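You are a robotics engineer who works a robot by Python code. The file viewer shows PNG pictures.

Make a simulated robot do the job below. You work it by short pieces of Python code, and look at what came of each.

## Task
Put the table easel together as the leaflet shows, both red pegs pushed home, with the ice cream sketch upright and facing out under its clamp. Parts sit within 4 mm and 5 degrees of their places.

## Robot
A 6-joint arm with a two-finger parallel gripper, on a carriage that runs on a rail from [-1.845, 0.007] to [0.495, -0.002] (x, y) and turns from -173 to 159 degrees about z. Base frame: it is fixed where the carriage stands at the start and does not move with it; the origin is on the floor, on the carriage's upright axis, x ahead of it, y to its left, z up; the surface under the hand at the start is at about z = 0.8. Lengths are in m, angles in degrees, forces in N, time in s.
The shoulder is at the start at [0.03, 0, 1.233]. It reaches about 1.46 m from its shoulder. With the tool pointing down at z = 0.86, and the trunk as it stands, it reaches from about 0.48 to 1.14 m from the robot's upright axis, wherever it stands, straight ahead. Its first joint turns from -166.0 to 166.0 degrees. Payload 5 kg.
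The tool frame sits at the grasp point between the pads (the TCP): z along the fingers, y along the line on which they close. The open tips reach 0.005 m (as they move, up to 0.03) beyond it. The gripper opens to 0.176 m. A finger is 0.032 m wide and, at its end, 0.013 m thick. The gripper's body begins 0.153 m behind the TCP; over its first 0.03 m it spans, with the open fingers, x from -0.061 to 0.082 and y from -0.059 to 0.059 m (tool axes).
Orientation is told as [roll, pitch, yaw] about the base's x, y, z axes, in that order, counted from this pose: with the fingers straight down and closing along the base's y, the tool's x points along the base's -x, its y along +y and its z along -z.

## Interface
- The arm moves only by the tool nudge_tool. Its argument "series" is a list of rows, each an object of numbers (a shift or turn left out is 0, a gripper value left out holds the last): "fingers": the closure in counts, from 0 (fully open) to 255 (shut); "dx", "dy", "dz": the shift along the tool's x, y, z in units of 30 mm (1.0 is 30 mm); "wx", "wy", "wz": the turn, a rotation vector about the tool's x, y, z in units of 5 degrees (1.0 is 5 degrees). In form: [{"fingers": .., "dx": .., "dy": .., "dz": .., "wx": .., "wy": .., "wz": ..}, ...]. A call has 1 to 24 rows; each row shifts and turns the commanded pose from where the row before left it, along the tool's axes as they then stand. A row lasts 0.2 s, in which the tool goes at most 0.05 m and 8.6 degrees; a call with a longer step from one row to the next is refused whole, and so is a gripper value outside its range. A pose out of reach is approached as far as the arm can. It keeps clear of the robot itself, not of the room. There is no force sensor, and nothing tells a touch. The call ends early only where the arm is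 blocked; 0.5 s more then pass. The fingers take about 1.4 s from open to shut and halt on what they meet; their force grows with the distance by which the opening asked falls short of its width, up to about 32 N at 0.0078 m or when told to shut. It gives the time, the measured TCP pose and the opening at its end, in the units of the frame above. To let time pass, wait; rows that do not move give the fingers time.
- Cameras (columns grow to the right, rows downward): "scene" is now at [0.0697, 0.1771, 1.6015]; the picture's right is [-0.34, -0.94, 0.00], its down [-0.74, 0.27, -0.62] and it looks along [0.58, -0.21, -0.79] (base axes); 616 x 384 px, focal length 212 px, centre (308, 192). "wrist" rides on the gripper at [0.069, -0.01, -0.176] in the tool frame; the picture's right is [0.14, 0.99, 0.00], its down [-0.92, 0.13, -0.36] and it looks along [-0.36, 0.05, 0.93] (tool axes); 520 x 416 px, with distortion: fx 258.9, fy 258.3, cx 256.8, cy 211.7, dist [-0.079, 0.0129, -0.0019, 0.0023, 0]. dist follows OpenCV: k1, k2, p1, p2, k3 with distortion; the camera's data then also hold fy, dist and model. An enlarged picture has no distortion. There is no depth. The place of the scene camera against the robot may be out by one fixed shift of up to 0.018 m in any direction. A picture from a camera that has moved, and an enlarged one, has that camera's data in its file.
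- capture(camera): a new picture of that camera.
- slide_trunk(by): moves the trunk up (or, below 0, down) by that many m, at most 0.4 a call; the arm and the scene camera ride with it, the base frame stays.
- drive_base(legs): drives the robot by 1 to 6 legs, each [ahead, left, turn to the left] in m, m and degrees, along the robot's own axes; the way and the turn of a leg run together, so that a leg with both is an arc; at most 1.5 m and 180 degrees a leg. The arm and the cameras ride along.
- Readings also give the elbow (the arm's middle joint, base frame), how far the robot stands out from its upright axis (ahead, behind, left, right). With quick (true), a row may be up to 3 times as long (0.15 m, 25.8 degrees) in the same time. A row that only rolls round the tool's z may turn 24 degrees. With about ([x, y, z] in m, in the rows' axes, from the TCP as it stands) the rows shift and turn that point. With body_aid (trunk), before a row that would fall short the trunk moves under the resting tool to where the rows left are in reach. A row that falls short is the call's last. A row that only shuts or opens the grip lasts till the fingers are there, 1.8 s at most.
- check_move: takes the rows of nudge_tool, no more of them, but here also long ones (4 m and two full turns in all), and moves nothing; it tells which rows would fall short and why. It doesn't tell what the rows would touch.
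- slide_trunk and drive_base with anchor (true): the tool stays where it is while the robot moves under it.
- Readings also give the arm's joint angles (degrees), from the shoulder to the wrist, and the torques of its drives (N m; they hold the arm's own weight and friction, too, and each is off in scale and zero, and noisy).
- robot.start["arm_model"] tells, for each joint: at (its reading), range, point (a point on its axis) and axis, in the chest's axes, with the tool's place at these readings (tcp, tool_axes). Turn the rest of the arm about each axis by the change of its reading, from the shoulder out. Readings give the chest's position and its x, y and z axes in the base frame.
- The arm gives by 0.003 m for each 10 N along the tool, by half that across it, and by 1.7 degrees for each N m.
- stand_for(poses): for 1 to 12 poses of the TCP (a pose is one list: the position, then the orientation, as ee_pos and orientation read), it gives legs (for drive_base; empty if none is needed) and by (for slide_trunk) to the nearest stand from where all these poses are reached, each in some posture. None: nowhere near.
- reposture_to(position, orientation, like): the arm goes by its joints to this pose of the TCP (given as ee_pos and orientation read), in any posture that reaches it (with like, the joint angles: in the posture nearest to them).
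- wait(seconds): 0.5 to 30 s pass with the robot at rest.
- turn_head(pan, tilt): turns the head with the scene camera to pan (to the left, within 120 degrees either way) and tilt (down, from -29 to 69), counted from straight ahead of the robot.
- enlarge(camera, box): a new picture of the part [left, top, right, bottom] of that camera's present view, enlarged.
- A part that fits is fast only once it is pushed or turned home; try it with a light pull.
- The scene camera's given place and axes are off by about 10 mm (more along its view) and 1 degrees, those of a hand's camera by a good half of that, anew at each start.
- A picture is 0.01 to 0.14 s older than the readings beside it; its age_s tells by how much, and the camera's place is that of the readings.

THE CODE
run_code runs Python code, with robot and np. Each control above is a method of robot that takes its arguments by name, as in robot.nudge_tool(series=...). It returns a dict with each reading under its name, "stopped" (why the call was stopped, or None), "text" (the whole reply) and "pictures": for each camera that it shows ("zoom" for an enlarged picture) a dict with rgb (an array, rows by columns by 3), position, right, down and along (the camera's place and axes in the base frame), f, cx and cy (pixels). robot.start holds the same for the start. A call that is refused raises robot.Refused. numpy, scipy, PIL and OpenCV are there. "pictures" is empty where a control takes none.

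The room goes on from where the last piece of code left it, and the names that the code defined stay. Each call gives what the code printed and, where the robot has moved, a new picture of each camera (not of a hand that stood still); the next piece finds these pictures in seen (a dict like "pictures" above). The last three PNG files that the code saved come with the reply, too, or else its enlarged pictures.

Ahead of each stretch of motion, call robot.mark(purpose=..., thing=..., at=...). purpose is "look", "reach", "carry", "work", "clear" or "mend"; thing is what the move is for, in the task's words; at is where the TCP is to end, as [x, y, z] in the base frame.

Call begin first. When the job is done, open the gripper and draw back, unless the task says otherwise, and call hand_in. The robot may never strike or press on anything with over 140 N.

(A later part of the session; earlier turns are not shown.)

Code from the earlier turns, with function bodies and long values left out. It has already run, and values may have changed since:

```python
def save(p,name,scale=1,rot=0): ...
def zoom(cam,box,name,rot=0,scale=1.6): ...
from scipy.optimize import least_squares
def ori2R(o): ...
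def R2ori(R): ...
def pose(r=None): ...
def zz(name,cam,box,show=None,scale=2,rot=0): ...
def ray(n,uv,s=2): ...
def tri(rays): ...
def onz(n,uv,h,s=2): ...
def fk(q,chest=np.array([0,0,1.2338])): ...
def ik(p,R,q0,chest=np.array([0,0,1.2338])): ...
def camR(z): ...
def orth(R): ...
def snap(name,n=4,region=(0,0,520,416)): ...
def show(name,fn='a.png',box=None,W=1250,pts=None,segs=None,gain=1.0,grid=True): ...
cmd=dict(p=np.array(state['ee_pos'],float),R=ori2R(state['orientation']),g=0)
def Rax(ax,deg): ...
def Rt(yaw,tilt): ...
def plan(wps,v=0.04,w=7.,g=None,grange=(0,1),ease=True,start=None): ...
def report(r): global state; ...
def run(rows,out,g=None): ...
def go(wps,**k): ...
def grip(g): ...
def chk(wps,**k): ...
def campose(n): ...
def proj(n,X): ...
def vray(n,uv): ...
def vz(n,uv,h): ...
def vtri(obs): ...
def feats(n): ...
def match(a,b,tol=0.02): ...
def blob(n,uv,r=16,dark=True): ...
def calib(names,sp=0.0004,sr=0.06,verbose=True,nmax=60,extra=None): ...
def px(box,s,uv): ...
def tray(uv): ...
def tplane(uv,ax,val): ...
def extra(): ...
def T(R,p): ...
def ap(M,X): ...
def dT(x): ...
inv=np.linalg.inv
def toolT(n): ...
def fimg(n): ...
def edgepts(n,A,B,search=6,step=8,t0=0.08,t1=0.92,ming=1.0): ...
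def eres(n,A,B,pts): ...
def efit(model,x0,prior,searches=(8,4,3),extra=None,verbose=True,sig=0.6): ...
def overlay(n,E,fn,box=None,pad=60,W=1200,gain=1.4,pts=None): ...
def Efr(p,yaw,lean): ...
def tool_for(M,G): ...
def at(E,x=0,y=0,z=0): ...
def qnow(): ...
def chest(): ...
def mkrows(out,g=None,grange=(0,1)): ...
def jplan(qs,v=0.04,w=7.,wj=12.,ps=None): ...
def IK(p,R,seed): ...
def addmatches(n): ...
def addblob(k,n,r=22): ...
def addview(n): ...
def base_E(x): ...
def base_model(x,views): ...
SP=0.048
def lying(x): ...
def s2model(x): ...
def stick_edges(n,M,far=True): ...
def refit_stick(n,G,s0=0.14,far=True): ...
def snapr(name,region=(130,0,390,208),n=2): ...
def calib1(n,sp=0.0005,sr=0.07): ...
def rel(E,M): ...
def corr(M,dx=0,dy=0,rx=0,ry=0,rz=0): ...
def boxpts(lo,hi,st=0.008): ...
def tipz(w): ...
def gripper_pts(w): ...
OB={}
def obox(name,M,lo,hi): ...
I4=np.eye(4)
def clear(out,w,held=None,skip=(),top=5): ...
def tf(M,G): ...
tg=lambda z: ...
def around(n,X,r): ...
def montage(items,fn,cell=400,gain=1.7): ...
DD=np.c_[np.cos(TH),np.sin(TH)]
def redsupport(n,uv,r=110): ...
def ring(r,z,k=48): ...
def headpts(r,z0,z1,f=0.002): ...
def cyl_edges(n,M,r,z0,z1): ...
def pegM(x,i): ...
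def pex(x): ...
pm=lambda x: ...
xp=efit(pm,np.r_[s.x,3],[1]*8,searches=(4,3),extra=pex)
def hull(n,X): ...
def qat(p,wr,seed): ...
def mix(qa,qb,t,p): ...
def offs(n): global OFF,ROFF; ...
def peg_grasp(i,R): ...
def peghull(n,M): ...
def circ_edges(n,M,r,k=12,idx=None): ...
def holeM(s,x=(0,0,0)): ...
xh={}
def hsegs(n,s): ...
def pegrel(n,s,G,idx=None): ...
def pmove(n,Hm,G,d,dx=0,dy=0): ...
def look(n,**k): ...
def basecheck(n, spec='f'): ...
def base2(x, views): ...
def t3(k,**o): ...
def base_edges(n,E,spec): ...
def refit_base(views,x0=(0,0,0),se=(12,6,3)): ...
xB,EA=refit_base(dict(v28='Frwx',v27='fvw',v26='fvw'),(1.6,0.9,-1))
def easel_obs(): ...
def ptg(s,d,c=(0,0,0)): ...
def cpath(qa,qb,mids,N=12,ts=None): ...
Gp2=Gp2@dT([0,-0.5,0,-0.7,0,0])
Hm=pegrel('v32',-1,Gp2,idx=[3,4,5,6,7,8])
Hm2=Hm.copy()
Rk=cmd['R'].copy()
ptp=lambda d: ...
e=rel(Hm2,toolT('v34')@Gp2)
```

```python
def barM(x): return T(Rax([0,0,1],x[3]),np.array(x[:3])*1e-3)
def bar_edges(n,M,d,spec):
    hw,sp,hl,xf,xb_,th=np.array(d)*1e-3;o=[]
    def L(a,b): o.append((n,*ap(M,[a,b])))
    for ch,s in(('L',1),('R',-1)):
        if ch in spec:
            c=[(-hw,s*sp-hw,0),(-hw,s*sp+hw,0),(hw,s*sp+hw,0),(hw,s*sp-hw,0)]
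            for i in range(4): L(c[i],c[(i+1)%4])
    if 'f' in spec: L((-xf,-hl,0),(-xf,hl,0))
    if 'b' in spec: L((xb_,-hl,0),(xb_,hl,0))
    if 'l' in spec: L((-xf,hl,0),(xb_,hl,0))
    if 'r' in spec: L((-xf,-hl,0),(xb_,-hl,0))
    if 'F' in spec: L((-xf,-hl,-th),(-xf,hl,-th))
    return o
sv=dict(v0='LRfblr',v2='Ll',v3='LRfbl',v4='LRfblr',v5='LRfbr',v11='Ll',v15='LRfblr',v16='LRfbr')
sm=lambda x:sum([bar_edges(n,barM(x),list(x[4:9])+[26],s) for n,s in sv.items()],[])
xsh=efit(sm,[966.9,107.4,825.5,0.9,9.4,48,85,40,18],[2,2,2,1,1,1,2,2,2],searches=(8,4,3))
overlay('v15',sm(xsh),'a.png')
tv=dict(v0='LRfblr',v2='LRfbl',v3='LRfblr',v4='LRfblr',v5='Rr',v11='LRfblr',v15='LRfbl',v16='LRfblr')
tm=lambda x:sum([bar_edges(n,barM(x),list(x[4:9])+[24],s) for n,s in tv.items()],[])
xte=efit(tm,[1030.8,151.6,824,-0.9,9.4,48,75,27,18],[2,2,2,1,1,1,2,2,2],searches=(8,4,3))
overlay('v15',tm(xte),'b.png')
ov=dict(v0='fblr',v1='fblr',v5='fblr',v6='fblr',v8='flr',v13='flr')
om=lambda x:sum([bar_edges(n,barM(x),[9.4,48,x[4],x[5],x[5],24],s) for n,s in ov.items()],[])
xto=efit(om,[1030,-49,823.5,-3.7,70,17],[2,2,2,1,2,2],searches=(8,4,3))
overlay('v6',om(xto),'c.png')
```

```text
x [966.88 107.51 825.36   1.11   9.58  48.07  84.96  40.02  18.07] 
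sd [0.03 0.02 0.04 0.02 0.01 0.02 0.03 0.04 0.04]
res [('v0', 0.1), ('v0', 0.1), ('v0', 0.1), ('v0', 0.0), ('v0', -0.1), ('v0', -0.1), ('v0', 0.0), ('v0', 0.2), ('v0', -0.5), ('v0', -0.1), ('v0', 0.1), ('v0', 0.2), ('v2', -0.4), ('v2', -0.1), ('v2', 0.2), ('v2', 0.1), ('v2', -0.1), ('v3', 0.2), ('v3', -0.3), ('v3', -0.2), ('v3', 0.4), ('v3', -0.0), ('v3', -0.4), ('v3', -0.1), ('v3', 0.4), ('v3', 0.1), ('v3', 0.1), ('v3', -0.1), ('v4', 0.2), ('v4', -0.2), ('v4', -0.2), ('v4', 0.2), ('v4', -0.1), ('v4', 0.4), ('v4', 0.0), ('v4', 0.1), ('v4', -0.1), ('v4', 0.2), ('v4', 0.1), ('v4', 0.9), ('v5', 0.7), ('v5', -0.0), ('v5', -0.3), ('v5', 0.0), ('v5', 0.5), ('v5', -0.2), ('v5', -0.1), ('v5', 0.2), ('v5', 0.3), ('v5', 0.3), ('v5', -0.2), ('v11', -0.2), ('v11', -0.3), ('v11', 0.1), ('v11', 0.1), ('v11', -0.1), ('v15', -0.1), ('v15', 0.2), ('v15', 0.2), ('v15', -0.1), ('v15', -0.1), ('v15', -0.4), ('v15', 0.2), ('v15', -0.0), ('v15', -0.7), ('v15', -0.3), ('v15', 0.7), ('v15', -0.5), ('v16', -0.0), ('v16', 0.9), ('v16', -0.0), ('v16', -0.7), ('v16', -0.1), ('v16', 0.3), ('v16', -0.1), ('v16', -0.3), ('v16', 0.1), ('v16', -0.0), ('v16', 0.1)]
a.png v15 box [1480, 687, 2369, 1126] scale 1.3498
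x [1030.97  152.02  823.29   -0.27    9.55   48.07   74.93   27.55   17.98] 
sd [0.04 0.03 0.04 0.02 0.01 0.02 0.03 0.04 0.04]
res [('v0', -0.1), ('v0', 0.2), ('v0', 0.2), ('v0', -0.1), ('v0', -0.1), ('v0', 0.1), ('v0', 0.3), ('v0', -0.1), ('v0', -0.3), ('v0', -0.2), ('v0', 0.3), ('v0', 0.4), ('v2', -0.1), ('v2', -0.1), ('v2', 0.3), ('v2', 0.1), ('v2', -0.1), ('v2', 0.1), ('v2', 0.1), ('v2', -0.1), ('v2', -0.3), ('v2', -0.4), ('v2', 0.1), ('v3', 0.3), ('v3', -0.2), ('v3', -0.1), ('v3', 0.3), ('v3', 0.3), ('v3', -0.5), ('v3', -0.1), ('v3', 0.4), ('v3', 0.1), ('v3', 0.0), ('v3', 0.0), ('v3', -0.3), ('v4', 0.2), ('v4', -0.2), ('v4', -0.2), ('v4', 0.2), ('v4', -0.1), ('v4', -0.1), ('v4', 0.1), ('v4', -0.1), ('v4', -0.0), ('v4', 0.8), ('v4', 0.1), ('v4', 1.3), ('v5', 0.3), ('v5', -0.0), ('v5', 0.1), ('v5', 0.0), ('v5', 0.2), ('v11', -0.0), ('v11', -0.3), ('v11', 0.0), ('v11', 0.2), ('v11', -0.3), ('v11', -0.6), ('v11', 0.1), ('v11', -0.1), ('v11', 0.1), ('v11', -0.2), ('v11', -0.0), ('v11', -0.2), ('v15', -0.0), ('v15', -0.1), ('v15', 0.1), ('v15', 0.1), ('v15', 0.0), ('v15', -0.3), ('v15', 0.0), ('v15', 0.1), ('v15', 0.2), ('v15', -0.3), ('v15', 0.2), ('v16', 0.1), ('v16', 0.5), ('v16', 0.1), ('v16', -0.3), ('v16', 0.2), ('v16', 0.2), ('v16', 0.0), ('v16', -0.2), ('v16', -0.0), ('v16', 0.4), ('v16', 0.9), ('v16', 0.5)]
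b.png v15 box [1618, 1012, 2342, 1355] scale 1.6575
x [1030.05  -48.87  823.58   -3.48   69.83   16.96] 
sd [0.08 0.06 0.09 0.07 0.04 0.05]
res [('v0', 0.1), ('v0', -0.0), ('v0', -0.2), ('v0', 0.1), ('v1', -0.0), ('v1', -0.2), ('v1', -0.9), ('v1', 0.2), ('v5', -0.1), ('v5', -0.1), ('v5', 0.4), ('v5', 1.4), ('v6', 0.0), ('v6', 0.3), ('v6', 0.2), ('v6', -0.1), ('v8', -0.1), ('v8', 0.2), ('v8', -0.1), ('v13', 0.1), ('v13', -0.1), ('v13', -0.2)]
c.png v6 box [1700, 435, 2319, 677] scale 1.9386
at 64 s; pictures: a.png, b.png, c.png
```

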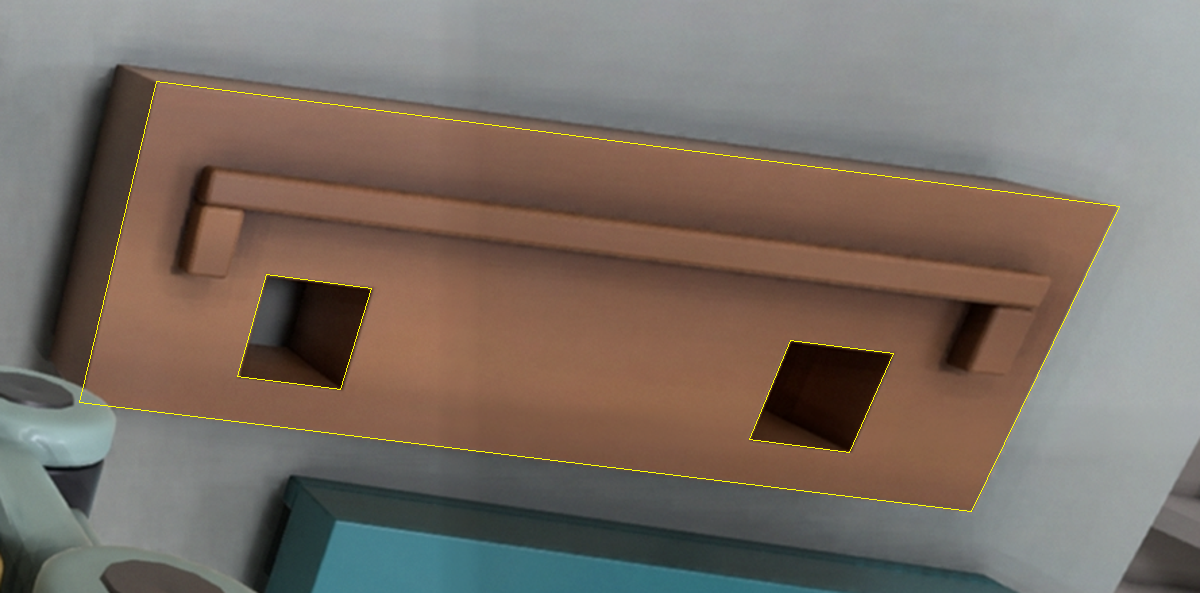

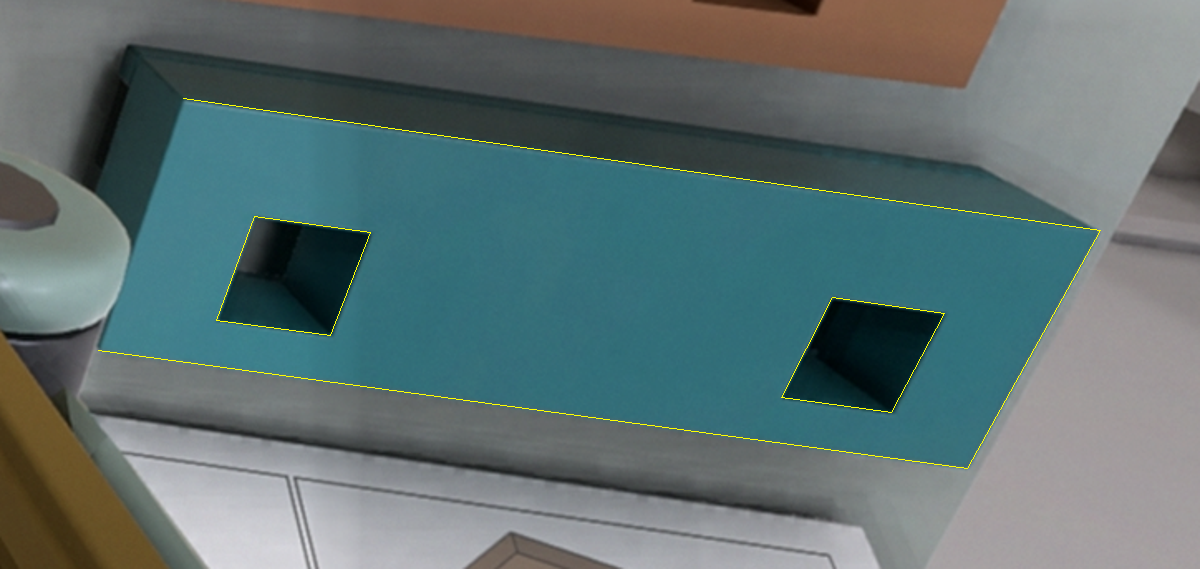

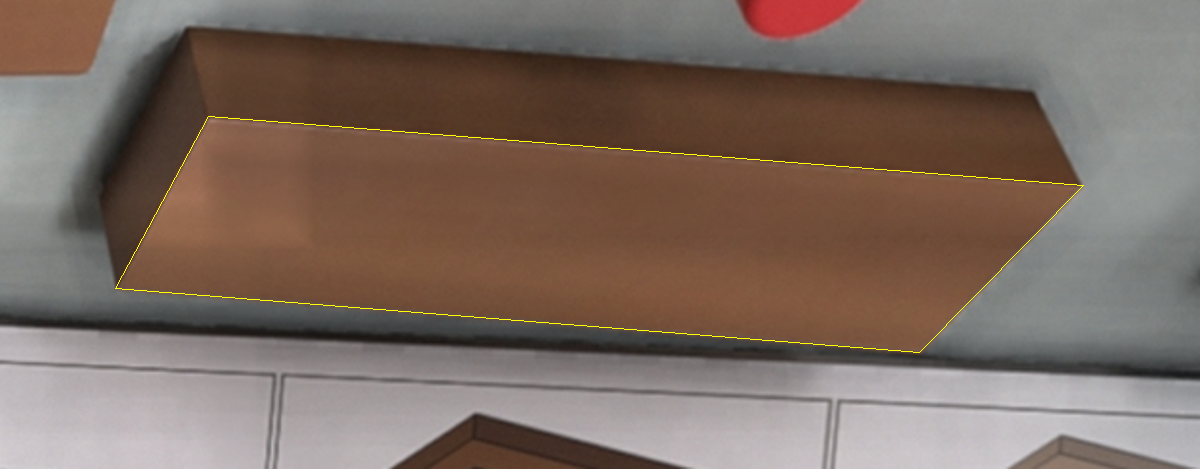

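```python
show('v0','a.png',(520,800,820,1150),W=750,gain=1.8);show('v0','b.png',(1680,960,1980,1310),W=750,gain=1.8)
xB,EA=refit_base(dict(v34='fvw'),xB);xB=np.array([2.9,0.55,-1.0]);EA=base2(xB,0)
def bar_grasp(b,tz,xc,zlow):
    "tool pose in the bar's frame: tilt b, lowest pad corner zlow under the top face, pad contact centred near xc"
    R=Rt(0,-b);s,c=np.sin(np.radians(b)),np.cos(np.radians(b))
    tip=np.array([xc+0.008*s,0,zlow+0.016*s]);return T(R,tip-R[:,2]*tz)
for b_ in(20,30,35,40,45,50):
    Gt=bar_grasp(b_,0.007,-0.011,-0.022);row=[]
    X=barM(xsh)@Gt;q=IK(X[:3,3],X[:3,:3],[-6,55,0,90,0,20 if b_<25 else -20,0]);row.append(q[4:].round(0))
    q=[15,35,0,80,10,50,-10]
    for z in(0.33,0.25,0.18,0.12,0.064):
        X=at(EA,0,0,z)@Gt;q=IK(X[:3,3],X[:3,:3],q);row.append(q[4:].round(0))
    print(b_,row)
```

```text
a.png v0 box [520, 800, 820, 1150] scale 2.5
b.png v0 box [1680, 960, 1980, 1310] scale 2.5
x [ 2.69  0.47 -1.21] 
sd [0.2  0.06 0.19]
res [('v34', 0.2), ('v34', 0.0), ('v34', 0.1)]
20 [array([-22.,   6.,  27.]), array([  3.,  57., -18.]), array([  3.,  49., -18.]), array([  4.,  42., -19.]), array([  4.,  36., -20.]), array([  5.,  32., -21.])]
30 [array([ 16., -12., -10.]), array([  8.,  42., -22.]), array([ 10.,  34., -25.]), array([ 12.,  27., -28.]), array([ 15.,  21., -32.]), array([ 20.,  17., -37.])]
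35 [array([ 11., -20.,  -5.]), array([ 12.,  34., -27.]), array([ 16.,  26., -31.]), array([ 22.,  20., -38.]), array([ 30.,  15., -46.]), array([ 44.,  11., -61.])]
40 [array([ 10., -29.,  -3.]), array([ 19.,  27., -33.]), array([ 27.,  20., -42.]), array([ 40.,  14., -57.]), array([ 62.,  10., -79.]), array([  91.,    9., -108.])]
45 [array([  9., -37.,  -2.]), array([ 31.,  20., -45.]), array([ 48.,  14., -64.]), array([ 77.,  11., -93.]), array([ 106.,   11., -123.]), array([ 127.,   14., -144.])]
50 [array([  8., -45.,  -1.]), array([ 51.,  15., -66.]), array([ 83.,  12., -99.]), array([ 114.,   14., -131.]), array([ 131.,   17., -149.]), array([ 141.,   21., -160.])]
at 64 s; pictures: a.png, b.png
```

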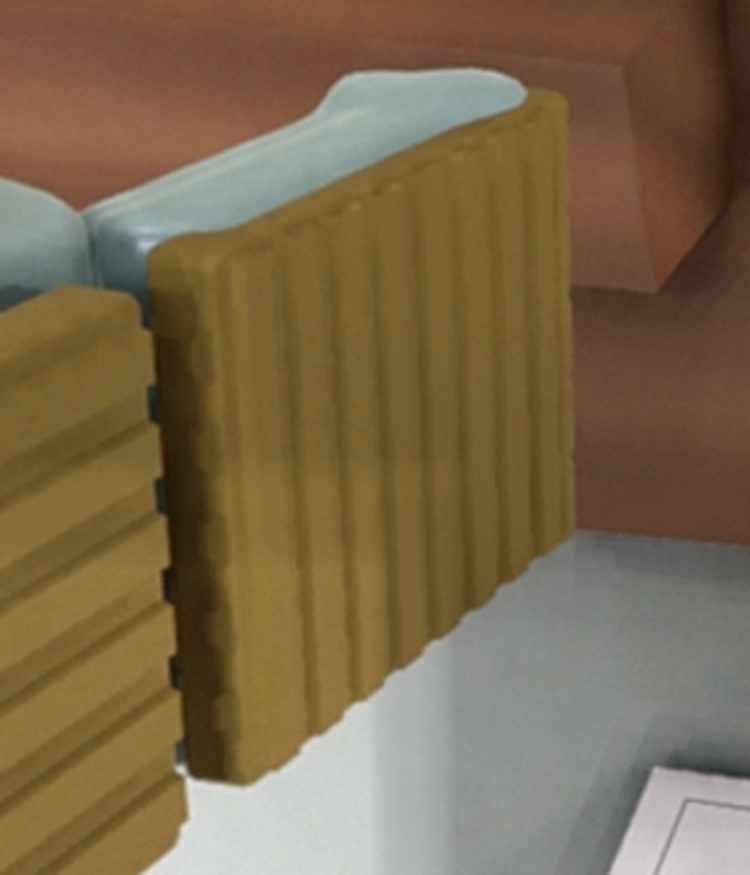

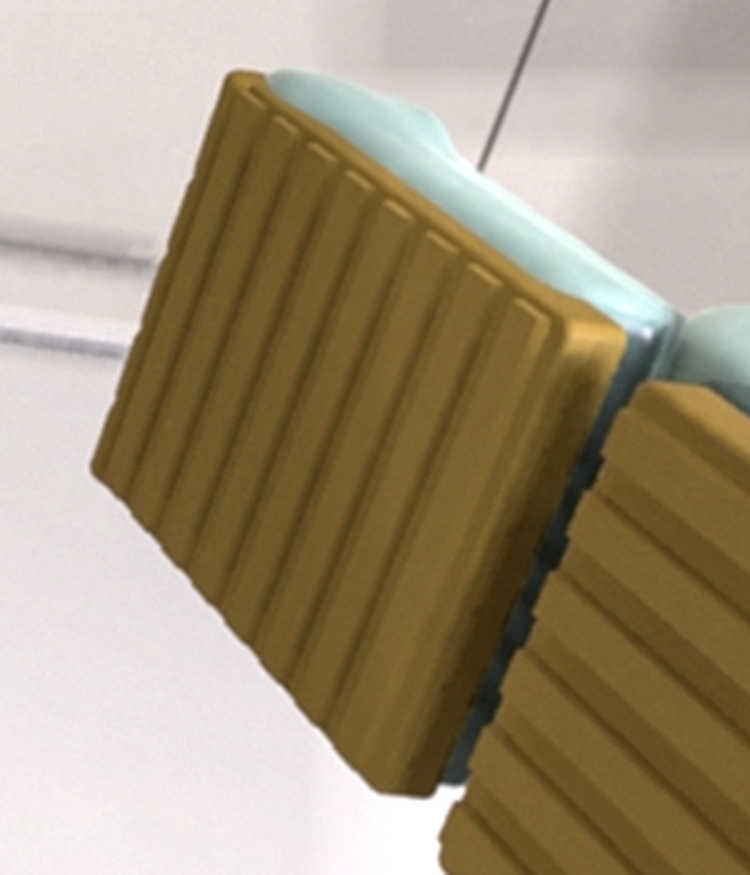

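```python
for nm,bb,pp in[('L',(520,800),[(566,92),(575,533),(217,262),(248,785)]),('R',(1680,960),[(226,72),(90,470),(560,320),(385,795)])]:
    sg=-1 if nm=='L' else 1
    print(nm,[tplane(px(bb,2.5,p),1,sg*0.0878).round(4) for p in pp])
easel_obs();obox('pegR',holeM(-1,xh[-1]),[-.008,-.008,-0.03],[.008,.008,0.017])
obox('shelf',barM(xsh),[-0.04,-0.085,-0.026],[0.018,0.085,0]);obox('teal',barM(xte),[-0.0275,-0.075,-0.024],[0.018,0.075,0]);obox('top',barM(xto),[-0.017,-0.07,-0.024],[0.017,0.07,0])
obox('holder',I4,[0.926,-0.084,0.8],[0.953,-0.012,0.828])
Gs=bar_grasp(30,0.0065,-0.011,-0.0215);Xs=barM(xsh)@Gs;print(Xs[:3,3],R2ori(Xs[:3,:3]))
clear([(Xs[:3,3],Xs[:3,:3])],0.1757)
for z in(0.33,0.2,0.064):
    X=at(EA,0,0,z)@Gs;clear([(X[:3,3],X[:3,:3])],0.17,skip=['shelf'])
pres=Xs[:3,3]+[-0.012,0,0.06]
q0=qnow();qb1=IK(*ptp(0.0),q0);qb=IK(*ptp(0.022),q0);qp=IK(pres,Xs[:3,:3],[-6,50,0,100,15,-10,-10]);print(qp)
qs=[qb1,qb]+cpath(qb,qp,[(0.815,-0.20,0.935),(0.85,0.0,0.945)])
out,Qs=jplan(qs,w=7,wj=10)
print(np.array([p for p,R in out]).T)
n_=len(out)
for k in range(1,n_): clear(out[k:k+1],float(np.interp(k,[3,n_-3],[0.03,0.176])),top=2)
```

```text
L [array([ 0.0167, -0.0878,  0.0026]), array([-0.0151, -0.0878,  0.0027]), array([ 0.017 , -0.0878, -0.0399]), array([-0.0134, -0.0878, -0.0403])]
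R [array([0.0161, 0.0878, 0.0025]), array([-0.0151,  0.0878,  0.0022]), array([ 0.0168,  0.0878, -0.039 ]), array([-0.0136,  0.0878, -0.0406])]
[0.9566 0.1073 0.8175] [  0.     -30.       1.1139]
clearance mm [('shelf', 2.8, 0), ('table', 5.1, 0), ('holder', 6.1, 0), ('teal', 32.3, 0), ('top', 41.3, 0)]
clearance mm [('upR', 33.0, 0), ('upL', 33.0, 0), ('sketch', 211.8, 0), ('leaflet', 247.3, 0), ('poster', 261.8, 0)]
clearance mm [('upR', 28.0, 0), ('upL', 28.0, 0), ('sketch', 131.1, 0), ('pegR', 142.7, 0), ('pegL', 143.1, 0)]
clearance mm [('upR', 24.9, 0), ('upL', 24.9, 0), ('pegL', 29.2, 0), ('pegR', 29.3, 0), ('block', 43.4, 0)]
[ -7.9006  52.9506   0.     106.1475  20.901   -9.5344 -14.7527]
[[ 0.8749  0.8401  0.8337  0.8249  0.8182  0.8147  0.8174  0.8217  0.8277  0.8359  0.8459  0.8597  0.8805  0.9043  0.931   0.9446]
 [-0.2887 -0.2848 -0.2777 -0.2619 -0.2387 -0.2084 -0.1694 -0.1301 -0.0909 -0.0521 -0.0138  0.0229  0.0545  0.0802  0.0992  0.1073]
 [ 0.8984  0.9039  0.913   0.9206  0.9278  0.9337  0.9381  0.9404  0.9422  0.944   0.9462  0.9408  0.9304  0.9118  0.8894  0.8775]]
clearance mm [('pegR', 37.2, 0), ('block', 41.4, 0)]
clearance mm [('pegR', 46.0, 0), ('block', 51.0, 0)]
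clearance mm [('pegR', 57.3, 0), ('block', 62.0, 0)]
clearance mm [('pegL', 62.1, 0), ('pegR', 66.3, 0)]
clearance mm [('pegL', 66.8, 0), ('pegR', 77.5, 0)]
clearance mm [('pegL', 69.5, 0), ('upL', 81.5, 0)]
clearance mm [('pegL', 67.6, 0), ('upL', 77.2, 0)]
clearance mm [('pegL', 71.4, 0), ('upL', 77.7, 0)]
clearance mm [('pegL', 86.3, 0), ('upL', 89.7, 0)]
clearance mm [('pegL', 107.1, 0), ('block', 108.1, 0)]
clearance mm [('table', 108.3, 0), ('shelf', 115.2, 0)]
clearance mm [('shelf', 99.1, 0), ('table', 102.8, 0)]
clearance mm [('shelf', 76.4, 0), ('holder', 81.0, 0)]
clearance mm [('shelf', 49.8, 0), ('holder', 52.3, 0)]
clearance mm [('shelf', 39.9, 0), ('holder', 41.3, 0)]
at 64 s; pictures: none, as the robot has not moved
```

```python
robot.mark(purpose='clear',thing='second red peg',at=list(fk(qb)[0]))
r=grip(212)
Gs=bar_grasp(30,0.005,-0.011,-0.022);Xs=barM(xsh)@Gs
out,Qs=jplan(qs,w=7,wj=10)
robot.mark(purpose='reach',thing='shelf',at=list(Xs[:3,3]))
r=run(mkrows(out,g=0,grange=(0.2,0.8)),out)
look('v35');show('v35','a.png',segs=[proj('v35',e[1:]) for e in bar_edges('v35',barM(xsh),list(xsh[4:9])+[26],'LRfblr')],gain=1.3)
z=zz('s7','scene',[303,125,353,160],'b.png')
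```

```text
t 65.1 stopped None pos [ 0.8941 -0.2883  0.8947] ori [176.0, -87.3, -173.9] grip 0.0299
  err mm [-0.2467 -0.116   0.3851] deg [-0.   -0.38  0.19] q [29.4, 75.5, 0.0, 113.5, -32.0, -100.3, -4.6] tq [-2.9, -94.5, -3.98, -1.57, 0.34, -1.72, 0.11] chest [0.0003, 0.0001, 1.2338]
t 68.9 stopped None pos [0.9429 0.1074 0.8779] ori [-0.1, -30.0, 0.8] grip 0.1756
  err mm [-2.1338  0.192   0.5108] deg [-0.09 -0.   -0.36] q [-8.0, 52.9, 0.0, 106.2, 22.3, -9.4, -15.9] tq [-1.68, -92.29, -2.43, -12.0, 1.08, -0.58, -0.23] chest [0.0003, 0.0001, 1.2338]
v35 corr [ 0.35  0.39 -0.8  -0.17  0.18 -0.01] sd [0.07 0.08 0.09 0.01 0.03 0.02] vs cmd mm [-0.96  1.05  0.6 ] deg [-0.16  0.15 -0.19]
a.png v35 box [0, 0, 2500, 2000] scale 0.5
at 69 s; pictures: scene, wrist, a.png, b.png
```

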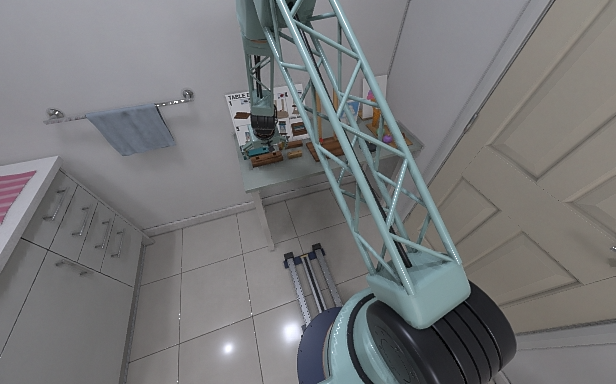

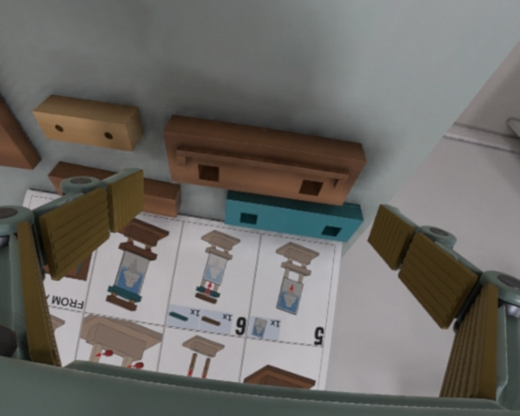

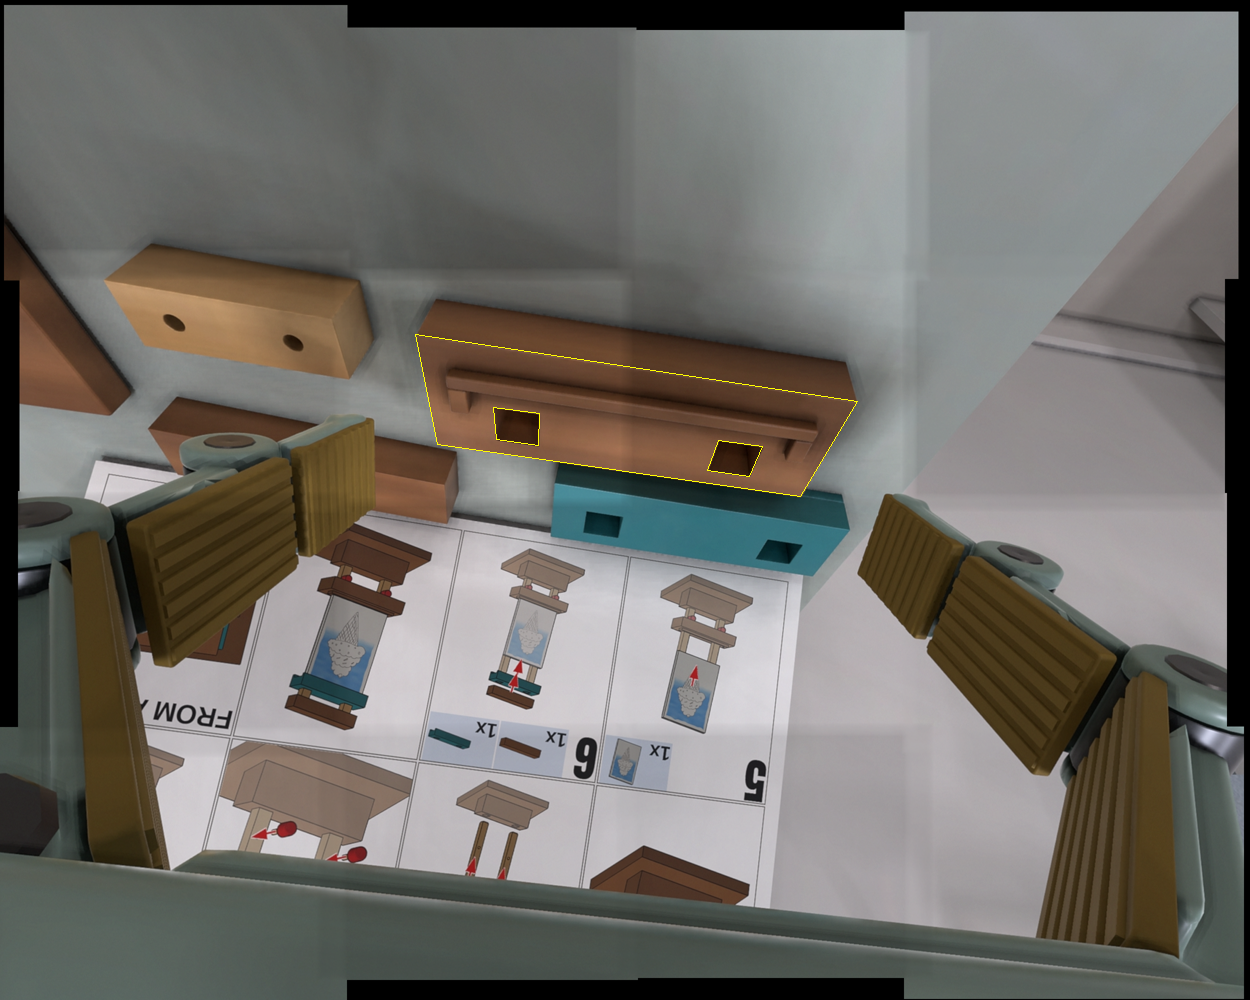

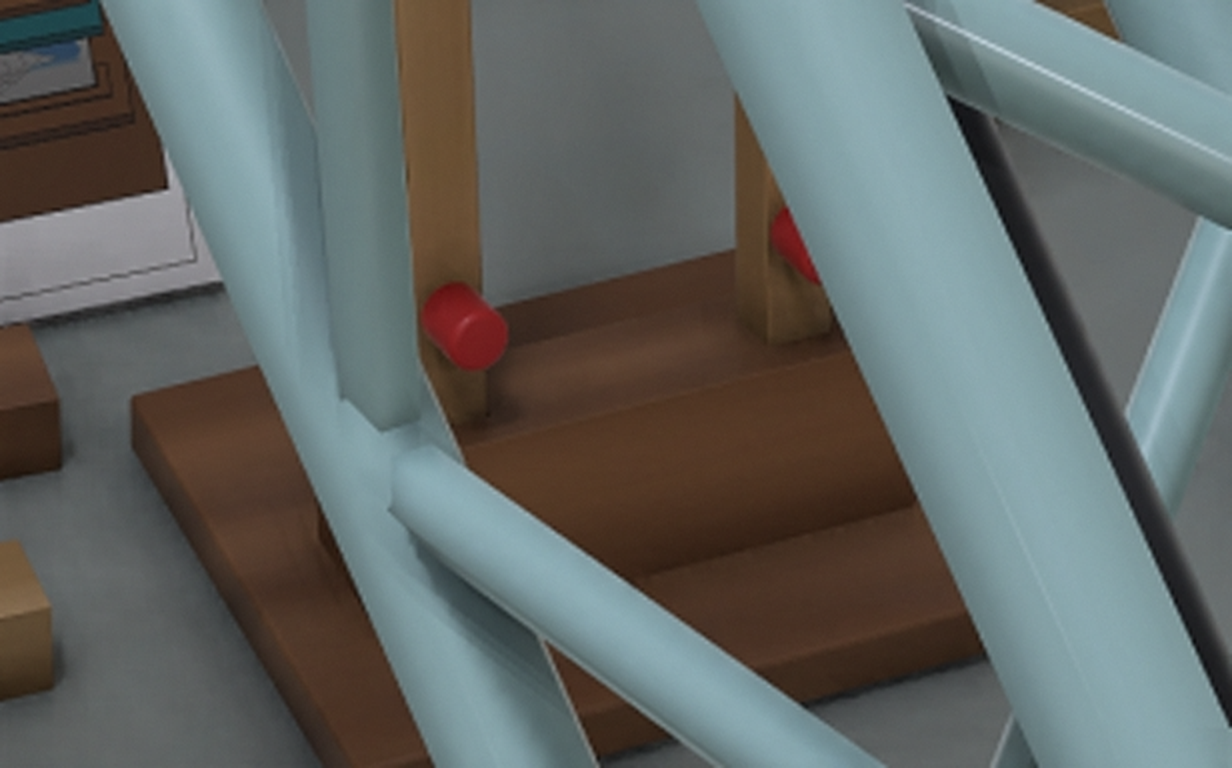

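```python
OFF=np.array([-0.0009,0.0004,0.0007])
r=go([(Xs[:3,3]+[-0.005,0,0.027]-OFF,Xs[:3,:3])],v=0.018)
look('v36')
e=rel(barM(xsh)@Gs,toolT('v36'));print(e)
if abs(e[0][1])<1.6:
    OFF=np.array([-0.0009,0.0004+0.7*e[0][1]*1e-3,0.0007])
    r=go([(Xs[:3,3]-OFF,Xs[:3,:3])],v=0.012)
    look('v37');print(rel(barM(xsh)@Gs,toolT('v37')))
    show('v37','a.png',(300,500,2200,1400),segs=[proj('v37',e[1:]) for e in bar_edges('v37',barM(xsh),list(xsh[4:9])+[26],'LRfblr')],gain=1.5)
```

```text
t 70.2 stopped None pos [0.9518 0.1064 0.8434] ori [0.0, -30.1, 0.9] grip 0.1756
  err mm [-1.4837 -0.5226  1.4098] deg [ 0.   -0.1  -0.21] q [-7.9, 55.9, 0.0, 104.6, 18.6, -11.0, -12.3] tq [-2.5, -93.82, -2.51, -11.66, 0.49, -0.66, 0.09] chest [0.0002, 0.0001, 1.2338]
v36 corr [-0.23 -0.08 -0.4  -0.03  0.1   0.03] sd [0.07 0.07 0.1  0.01 0.04 0.02] vs cmd mm [-1.15  0.65  0.94] deg [-0.09  0.04 -0.18]
(array([ -9.08,   0.35, -26.21]), array([0.17, 0.04, 0.11]))
t 71.4 stopped None pos [0.9565 0.1071 0.8165] ori [0.0, -30.1, 1.0] grip 0.1756
  err mm [-1.7837  0.4224  1.5098] deg [ 0.   -0.1  -0.11] q [-7.8, 58.2, 0.0, 103.4, 17.0, -11.9, -10.7] tq [-2.63, -96.3, -3.45, -11.98, 0.6, -0.57, 0.13] chest [0.0002, 0.0001, 1.2338]
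v37 corr [ 0.47  0.36  0.9  -0.02  0.04 -0.05] sd [0.06 0.07 0.1  0.01 0.03 0.02] vs cmd mm [-0.95  1.15  1.94] deg [-0.1   0.02 -0.16]
(array([-0.59,  0.51, -1.09]), array([0.16, 0.02, 0.09]))
a.png v37 box [300, 500, 2200, 1400] scale 0.6579
at 71 s; pictures: scene, wrist, a.png
```

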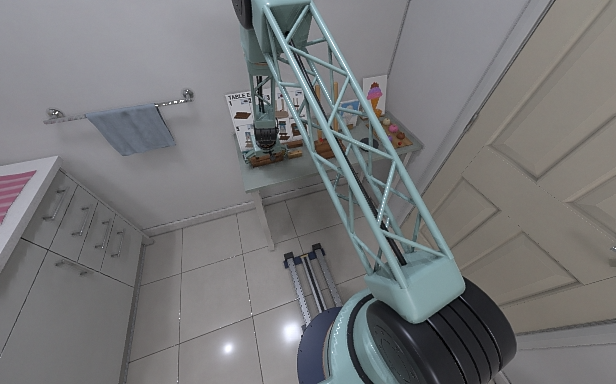

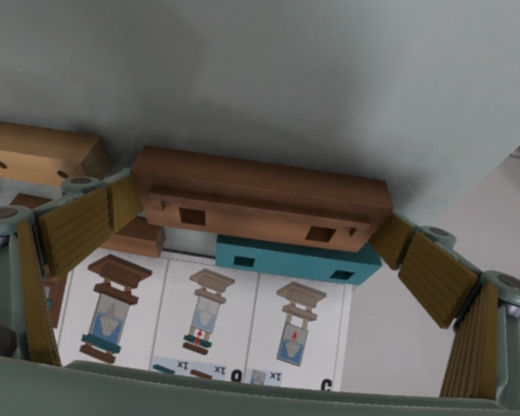

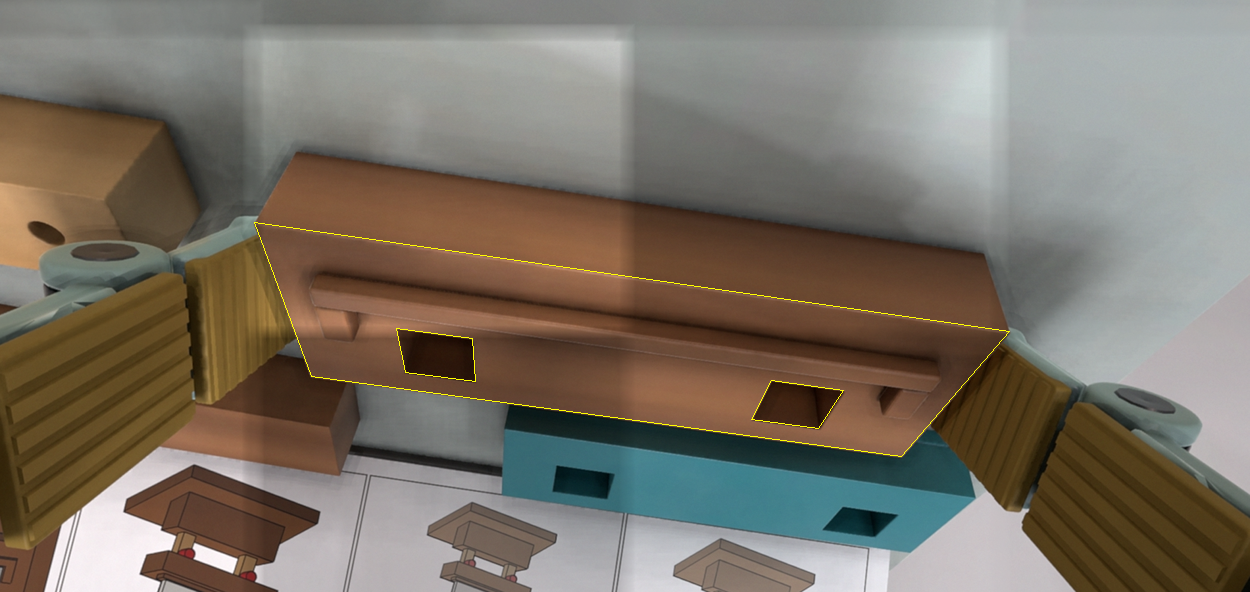

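```python
r=grip(60)
look('v38')
dsh=list(xsh[4:9])+[25.6]
def fit_held(n,M0,d,spec,prior=(2,2,2,1,1,1),se=(10,5,3),verbose=True):
    x=efit(lambda x:bar_edges(n,M0@dT(x),d,spec),np.zeros(6),prior,searches=se,verbose=verbose);return inv(toolT(n))@M0@dT(x)
GS=fit_held('v38',barM(xsh),dsh,'LRfblrF',prior=(2,2,0.5,0.3,0.3,1));print(GS)
def barpts(G,d): return ap(G,boxpts([-d[3]*1e-3,-d[2]*1e-3,-d[5]*1e-3],[d[4]*1e-3,d[2]*1e-3,0.0],0.009))
del OB['shelf']
OFF=np.array([-0.0005,0.0005,0.0008])
q0=qnow();q1=IK(cmd['p']+[-0.004,0,0.05],cmd['R'],q0)
qh=IK(*tf(at(EA,0.002,0,0.338),GS),[15,35,0,80,8,42,-22]);qv=IK(*tf(at(EA,-0.01,0.075,0.385),GS),qh);print(q1,qv,qh)
qs=[q1]+cpath(q1,qv,[(0.945,0.085,1.03),(0.955,0.0,1.19)])
out,Qs=jplan(qs,w=7,wj=10);print(np.array([p for p,R in out]).T)
print([np.degrees(np.arccos((R@GS[:3,:3])[2,2])).round(0) for p,R in out])
clear(out[1:],0.17);clear(out[1:],0.17,held=barpts(GS,dsh))
print(robot.check_move(series=mkrows(out))['text'])
```

```text
t 71.9 stopped None pos [0.9563 0.1071 0.8168] ori [-0.1, -30.2, 1.0] grip 0.1699
  err mm [-1.9837  0.4224  1.8098] deg [-0.08 -0.2  -0.16] q [-7.8, 58.2, 0.0, 103.4, 16.9, -12.0, -10.7] tq [-2.46, -95.32, -3.18, -11.52, 0.44, -0.68, 0.05] chest [0.0002, 0.0001, 1.2338]
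v38 corr [-0.3   0.32  0.87 -0.02  0.03 -0.09] sd [0.06 0.06 0.1  0.01 0.04 0.02] vs cmd mm [-1.87  1.15  2.22] deg [-0.1  -0.04 -0.21]
x [ 0.01  0.64  0.3   0.02 -0.17  0.06] 
sd [0.06 0.04 0.04 0.07 0.08 0.09]
res [('v38', 0.3), ('v38', -0.1), ('v38', 0.2), ('v38', 0.0), ('v38', 0.2), ('v38', 0.1), ('v38', 0.1), ('v38', 0.1), ('v38', -0.4), ('v38', 0.1), ('v38', 0.0), ('v38', 0.1), ('v38', 0.1)]
[[-0.8672  0.0029 -0.498  -0.0133]
 [ 0.0046  1.     -0.0022  0.0001]
 [ 0.4979 -0.0042 -0.8672 -0.0021]
 [ 0.      0.      0.      1.    ]]
[ -7.7649  54.2948   0.     104.6676  20.7917  -9.3903 -14.7704] [ 11.0368  36.7781   0.      80.5143   5.0892  45.0733 -15.2626] [ 15.7541  40.3807   0.      79.6522   7.4097  42.7985 -21.6244]
[[ 0.9563  0.9542  0.95    0.9472  0.9457  0.945   0.9455  0.9469  0.9488  0.9515  0.9551  0.96    0.9657  0.9718  0.9782  0.9814]
 [ 0.1051  0.1073  0.1046  0.1001  0.0938  0.0864  0.0765  0.0634  0.0468  0.0262 -0.0011 -0.0348 -0.0706 -0.1075 -0.1452 -0.1641]
 [ 0.834   0.8723  0.9103  0.9484  0.9863  1.024   1.0612  1.0973  1.1319  1.1642  1.1906  1.2084  1.2212  1.2298  1.2344  1.2349]]
[np.float64(0.0), np.float64(0.0), np.float64(2.0), np.float64(3.0), np.float64(3.0), np.float64(4.0), np.float64(5.0), np.float64(5.0), np.float64(5.0), np.float64(5.0), np.float64(5.0), np.float64(7.0), np.float64(8.0), np.float64(10.0), np.float64(11.0), np.float64(12.0)]
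clearance mm [('holder', 36.9, 0), ('upL', 57.6, 11), ('table', 58.2, 0), ('teal', 61.6, 0), ('top', 66.4, 0)]
clearance mm [('teal', 37.2, 0), ('holder', 43.1, 0), ('top', 44.9, 0), ('table', 54.6, 0), ('upL', 55.1, 11)]
every row is in reach
at 72 s; pictures: scene, wrist, 738_zoom.png, 739_zoom.png, 740_zoom.png
```

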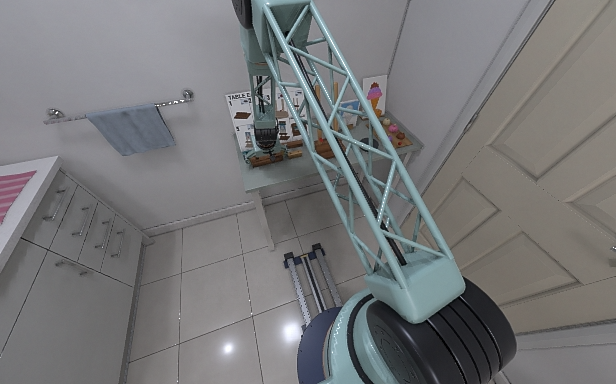

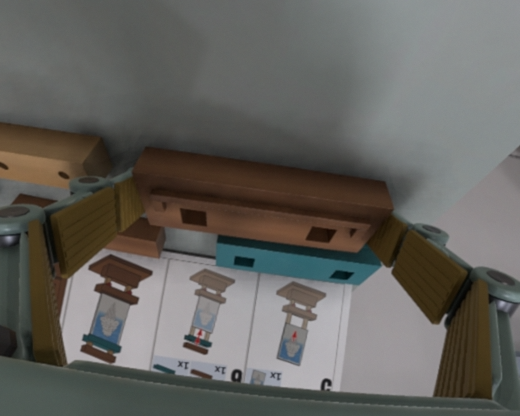

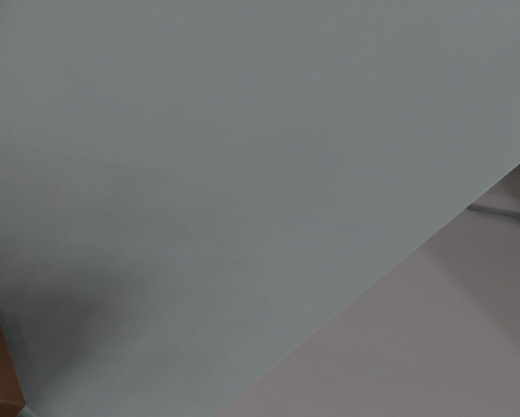

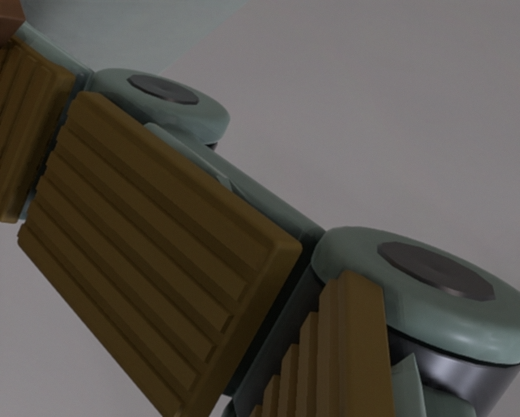

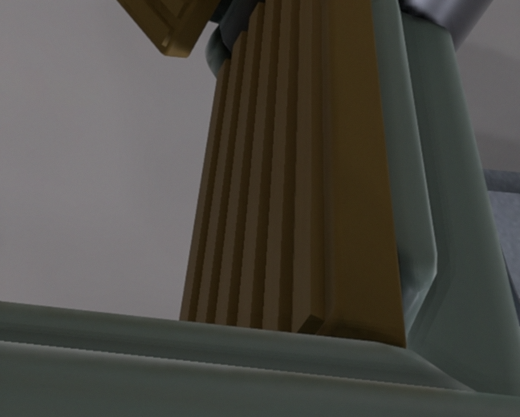

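```python
robot.mark(purpose='carry',thing='shelf',at=list(fk(qh)[0]))
r=run(mkrows(out),out)
look('v39');show('v39','a.png',gain=1.3)
GS2=fit_held('v39',toolT('v39')@GS,dsh,'LRfblrF');print(rel(GS,GS2))
```

```text
t 75.7 stopped None pos [ 0.9823 -0.1649  1.2353] ori [0.1, -18.0, 1.2] grip 0.1699
  err mm [ 0.9061 -0.7952  0.4214] deg [0.27 0.11 0.07] q [11.2, 36.8, 0.0, 80.2, 5.3, 45.5, -15.5] tq [-3.01, -89.25, -2.73, -24.19, 0.46, -0.34, -0.07] chest [0.0003, -0.0, 1.2338]
v39 corr [-0.14  0.38  0.18  0.26  0.05 -0.  ] sd [0.14 0.09 0.1  0.01 0.02 0.01] vs cmd mm [-0.36 -0.76  1.81] deg [0.19 0.09 0.05]
a.png v39 box [0, 0, 2500, 2000] scale 0.5
x [ 0.12 -0.03 -0.08  0.01  0.46  0.02] 
sd [0.07 0.04 0.05 0.08 0.09 0.1 ]
res [('v39', -0.2), ('v39', -0.3), ('v39', -0.0), ('v39', 0.1), ('v39', -0.2), ('v39', 0.3), ('v39', -0.3), ('v39', -0.1), ('v39', 0.4), ('v39', -0.1), ('v39', 0.8), ('v39', -0.3), ('v39', -0.0)]
(array([ 0.12, -0.03, -0.08]), array([0.01, 0.46, 0.02]))
at 76 s; pictures: scene, wrist, a.png
```

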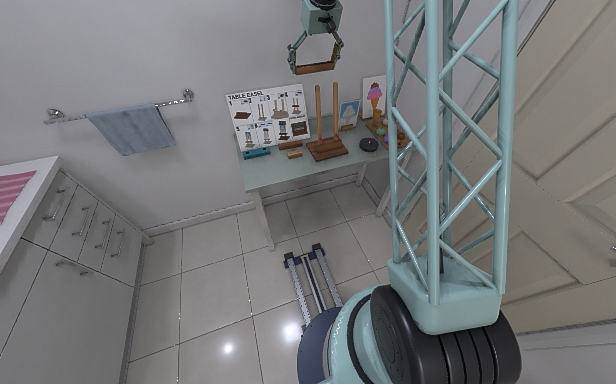

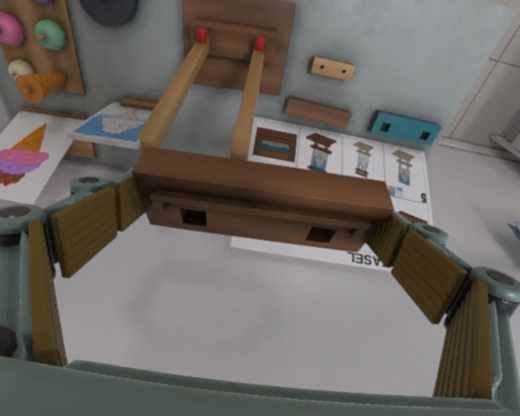

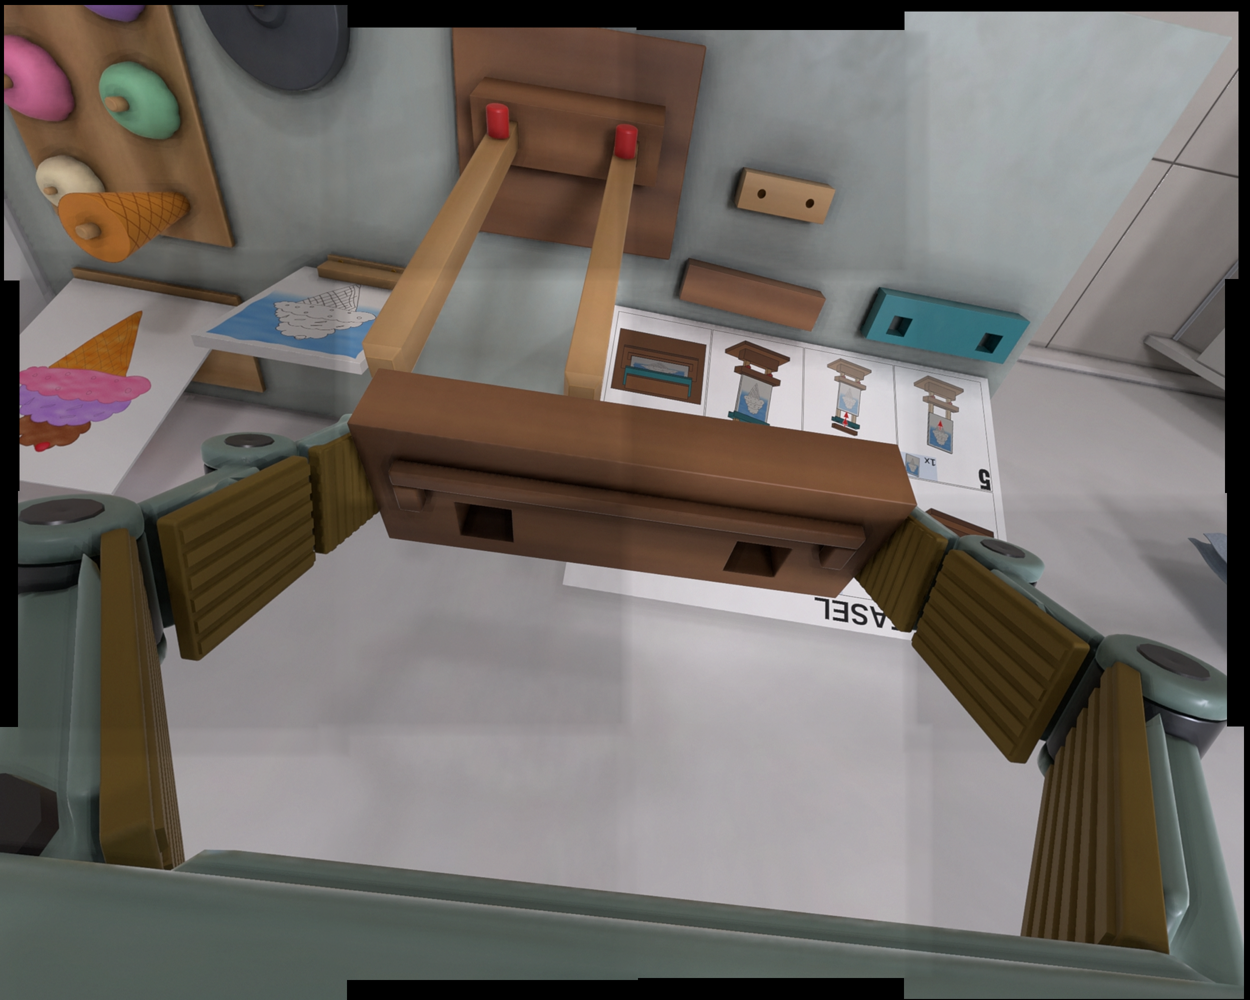

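```python
GS=GS2
xB,EA=refit_base(dict(v39='fvwlr',v34='fvw'),xB)
def upM(s,x): return at(EA,0,s*SP,-0.02)@dT([0,0,0,x[0],x[1],0])@T(np.eye(3),[0,0,-0.02])
def up_edges(n,M,zr=(0.1,0.325),top=True):
    C=ap(inv(M),campose(n)[0])[0];w=0.0089;o=[]
    cs=np.array([(-w,-w),(-w,w),(w,w),(w,-w)]);a=np.arctan2(*(cs-C[:2]).T[::-1]);a=(a-a.mean()+np.pi)%(2*np.pi)
    for i in(a.argmin(),a.argmax()): o.append((n,*ap(M,[(*cs[i],zr[0]),(*cs[i],zr[1])])))
    if top:
        o.append((n,*ap(M,[(-0.006,-0.006,0.335),(-0.006,0.006,0.335)])))
        o.append((n,*ap(M,[(-w,-0.008,0.329),(-w,0.008,0.329)])))
    return o
XU={}
for s in(1,-1):
    XU[s]=efit(lambda x:up_edges('v39',upM(s,x)),[0,0.7],[1,1],searches=(18,8,4));print(s,ap(inv(EA)@upM(s,XU[s]),(0,0,0.335))*1000)
overlay('v39',up_edges('v39',upM(1,XU[1]))+up_edges('v39',upM(-1,XU[-1]))+base_edges('v39',EA,'fvwlr'),'a.png',box=(680,130,1400,850),W=1100)
def pegfit(n,s):
    u=proj(n,ap(holeM(s,xh[s]),(0,0,0.01)))[0];su=redsupport(n,u,60)
    Mx=lambda x:holeM(s,(0.6,x[1],x[2]))@T(np.eye(3),[0,0,x[0]*1e-3-0.0233])
    r_=least_squares(lambda x:np.r_[(proj(n,ap(Mx(x),headpts(*(xp[4:7]*1e-3))))@DD.T).max(0)-su,x[1]/1*3,x[2]/0.3*3],[0,0,0]);print('peg',s,'gap mm',r_.x.round(2));return Mx(r_.x)
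for s in(1,-1): pegfit('v39',s)
show('v39','b.png',(900,150,1350,400),W=1350,gain=1.4)
```

```text
x [ 3.34  0.62 -0.63] 
sd [0.08 0.04 0.09]
res [('v39', 1.4), ('v39', 0.4), ('v39', -0.3), ('v39', -0.1), ('v39', 0.3), ('v34', 1.1), ('v34', 0.2), ('v34', -0.0)]
x [-0.05  0.94] 
sd [0.02 0.01]
res [('v39', 0.3), ('v39', -0.4), ('v39', 0.2), ('v39', -0.2)]
1 [[  5.1591  48.271  294.9576]]
x [-0.42  0.97] 
sd [0.02 0.01]
res [('v39', 0.4), ('v39', -0.3), ('v39', 0.3), ('v39', -0.3)]
-1 [[  5.3458 -45.6805 294.9461]]
a.png v39 box [680, 130, 1400, 850] scale 1.5278
peg 1 gap mm [-0.4  -0.17  0.  ]
peg -1 gap mm [-0.34  0.79 -0.02]
b.png v39 box [900, 150, 1350, 400] scale 3.0
at 76 s; pictures: a.png, b.png
```

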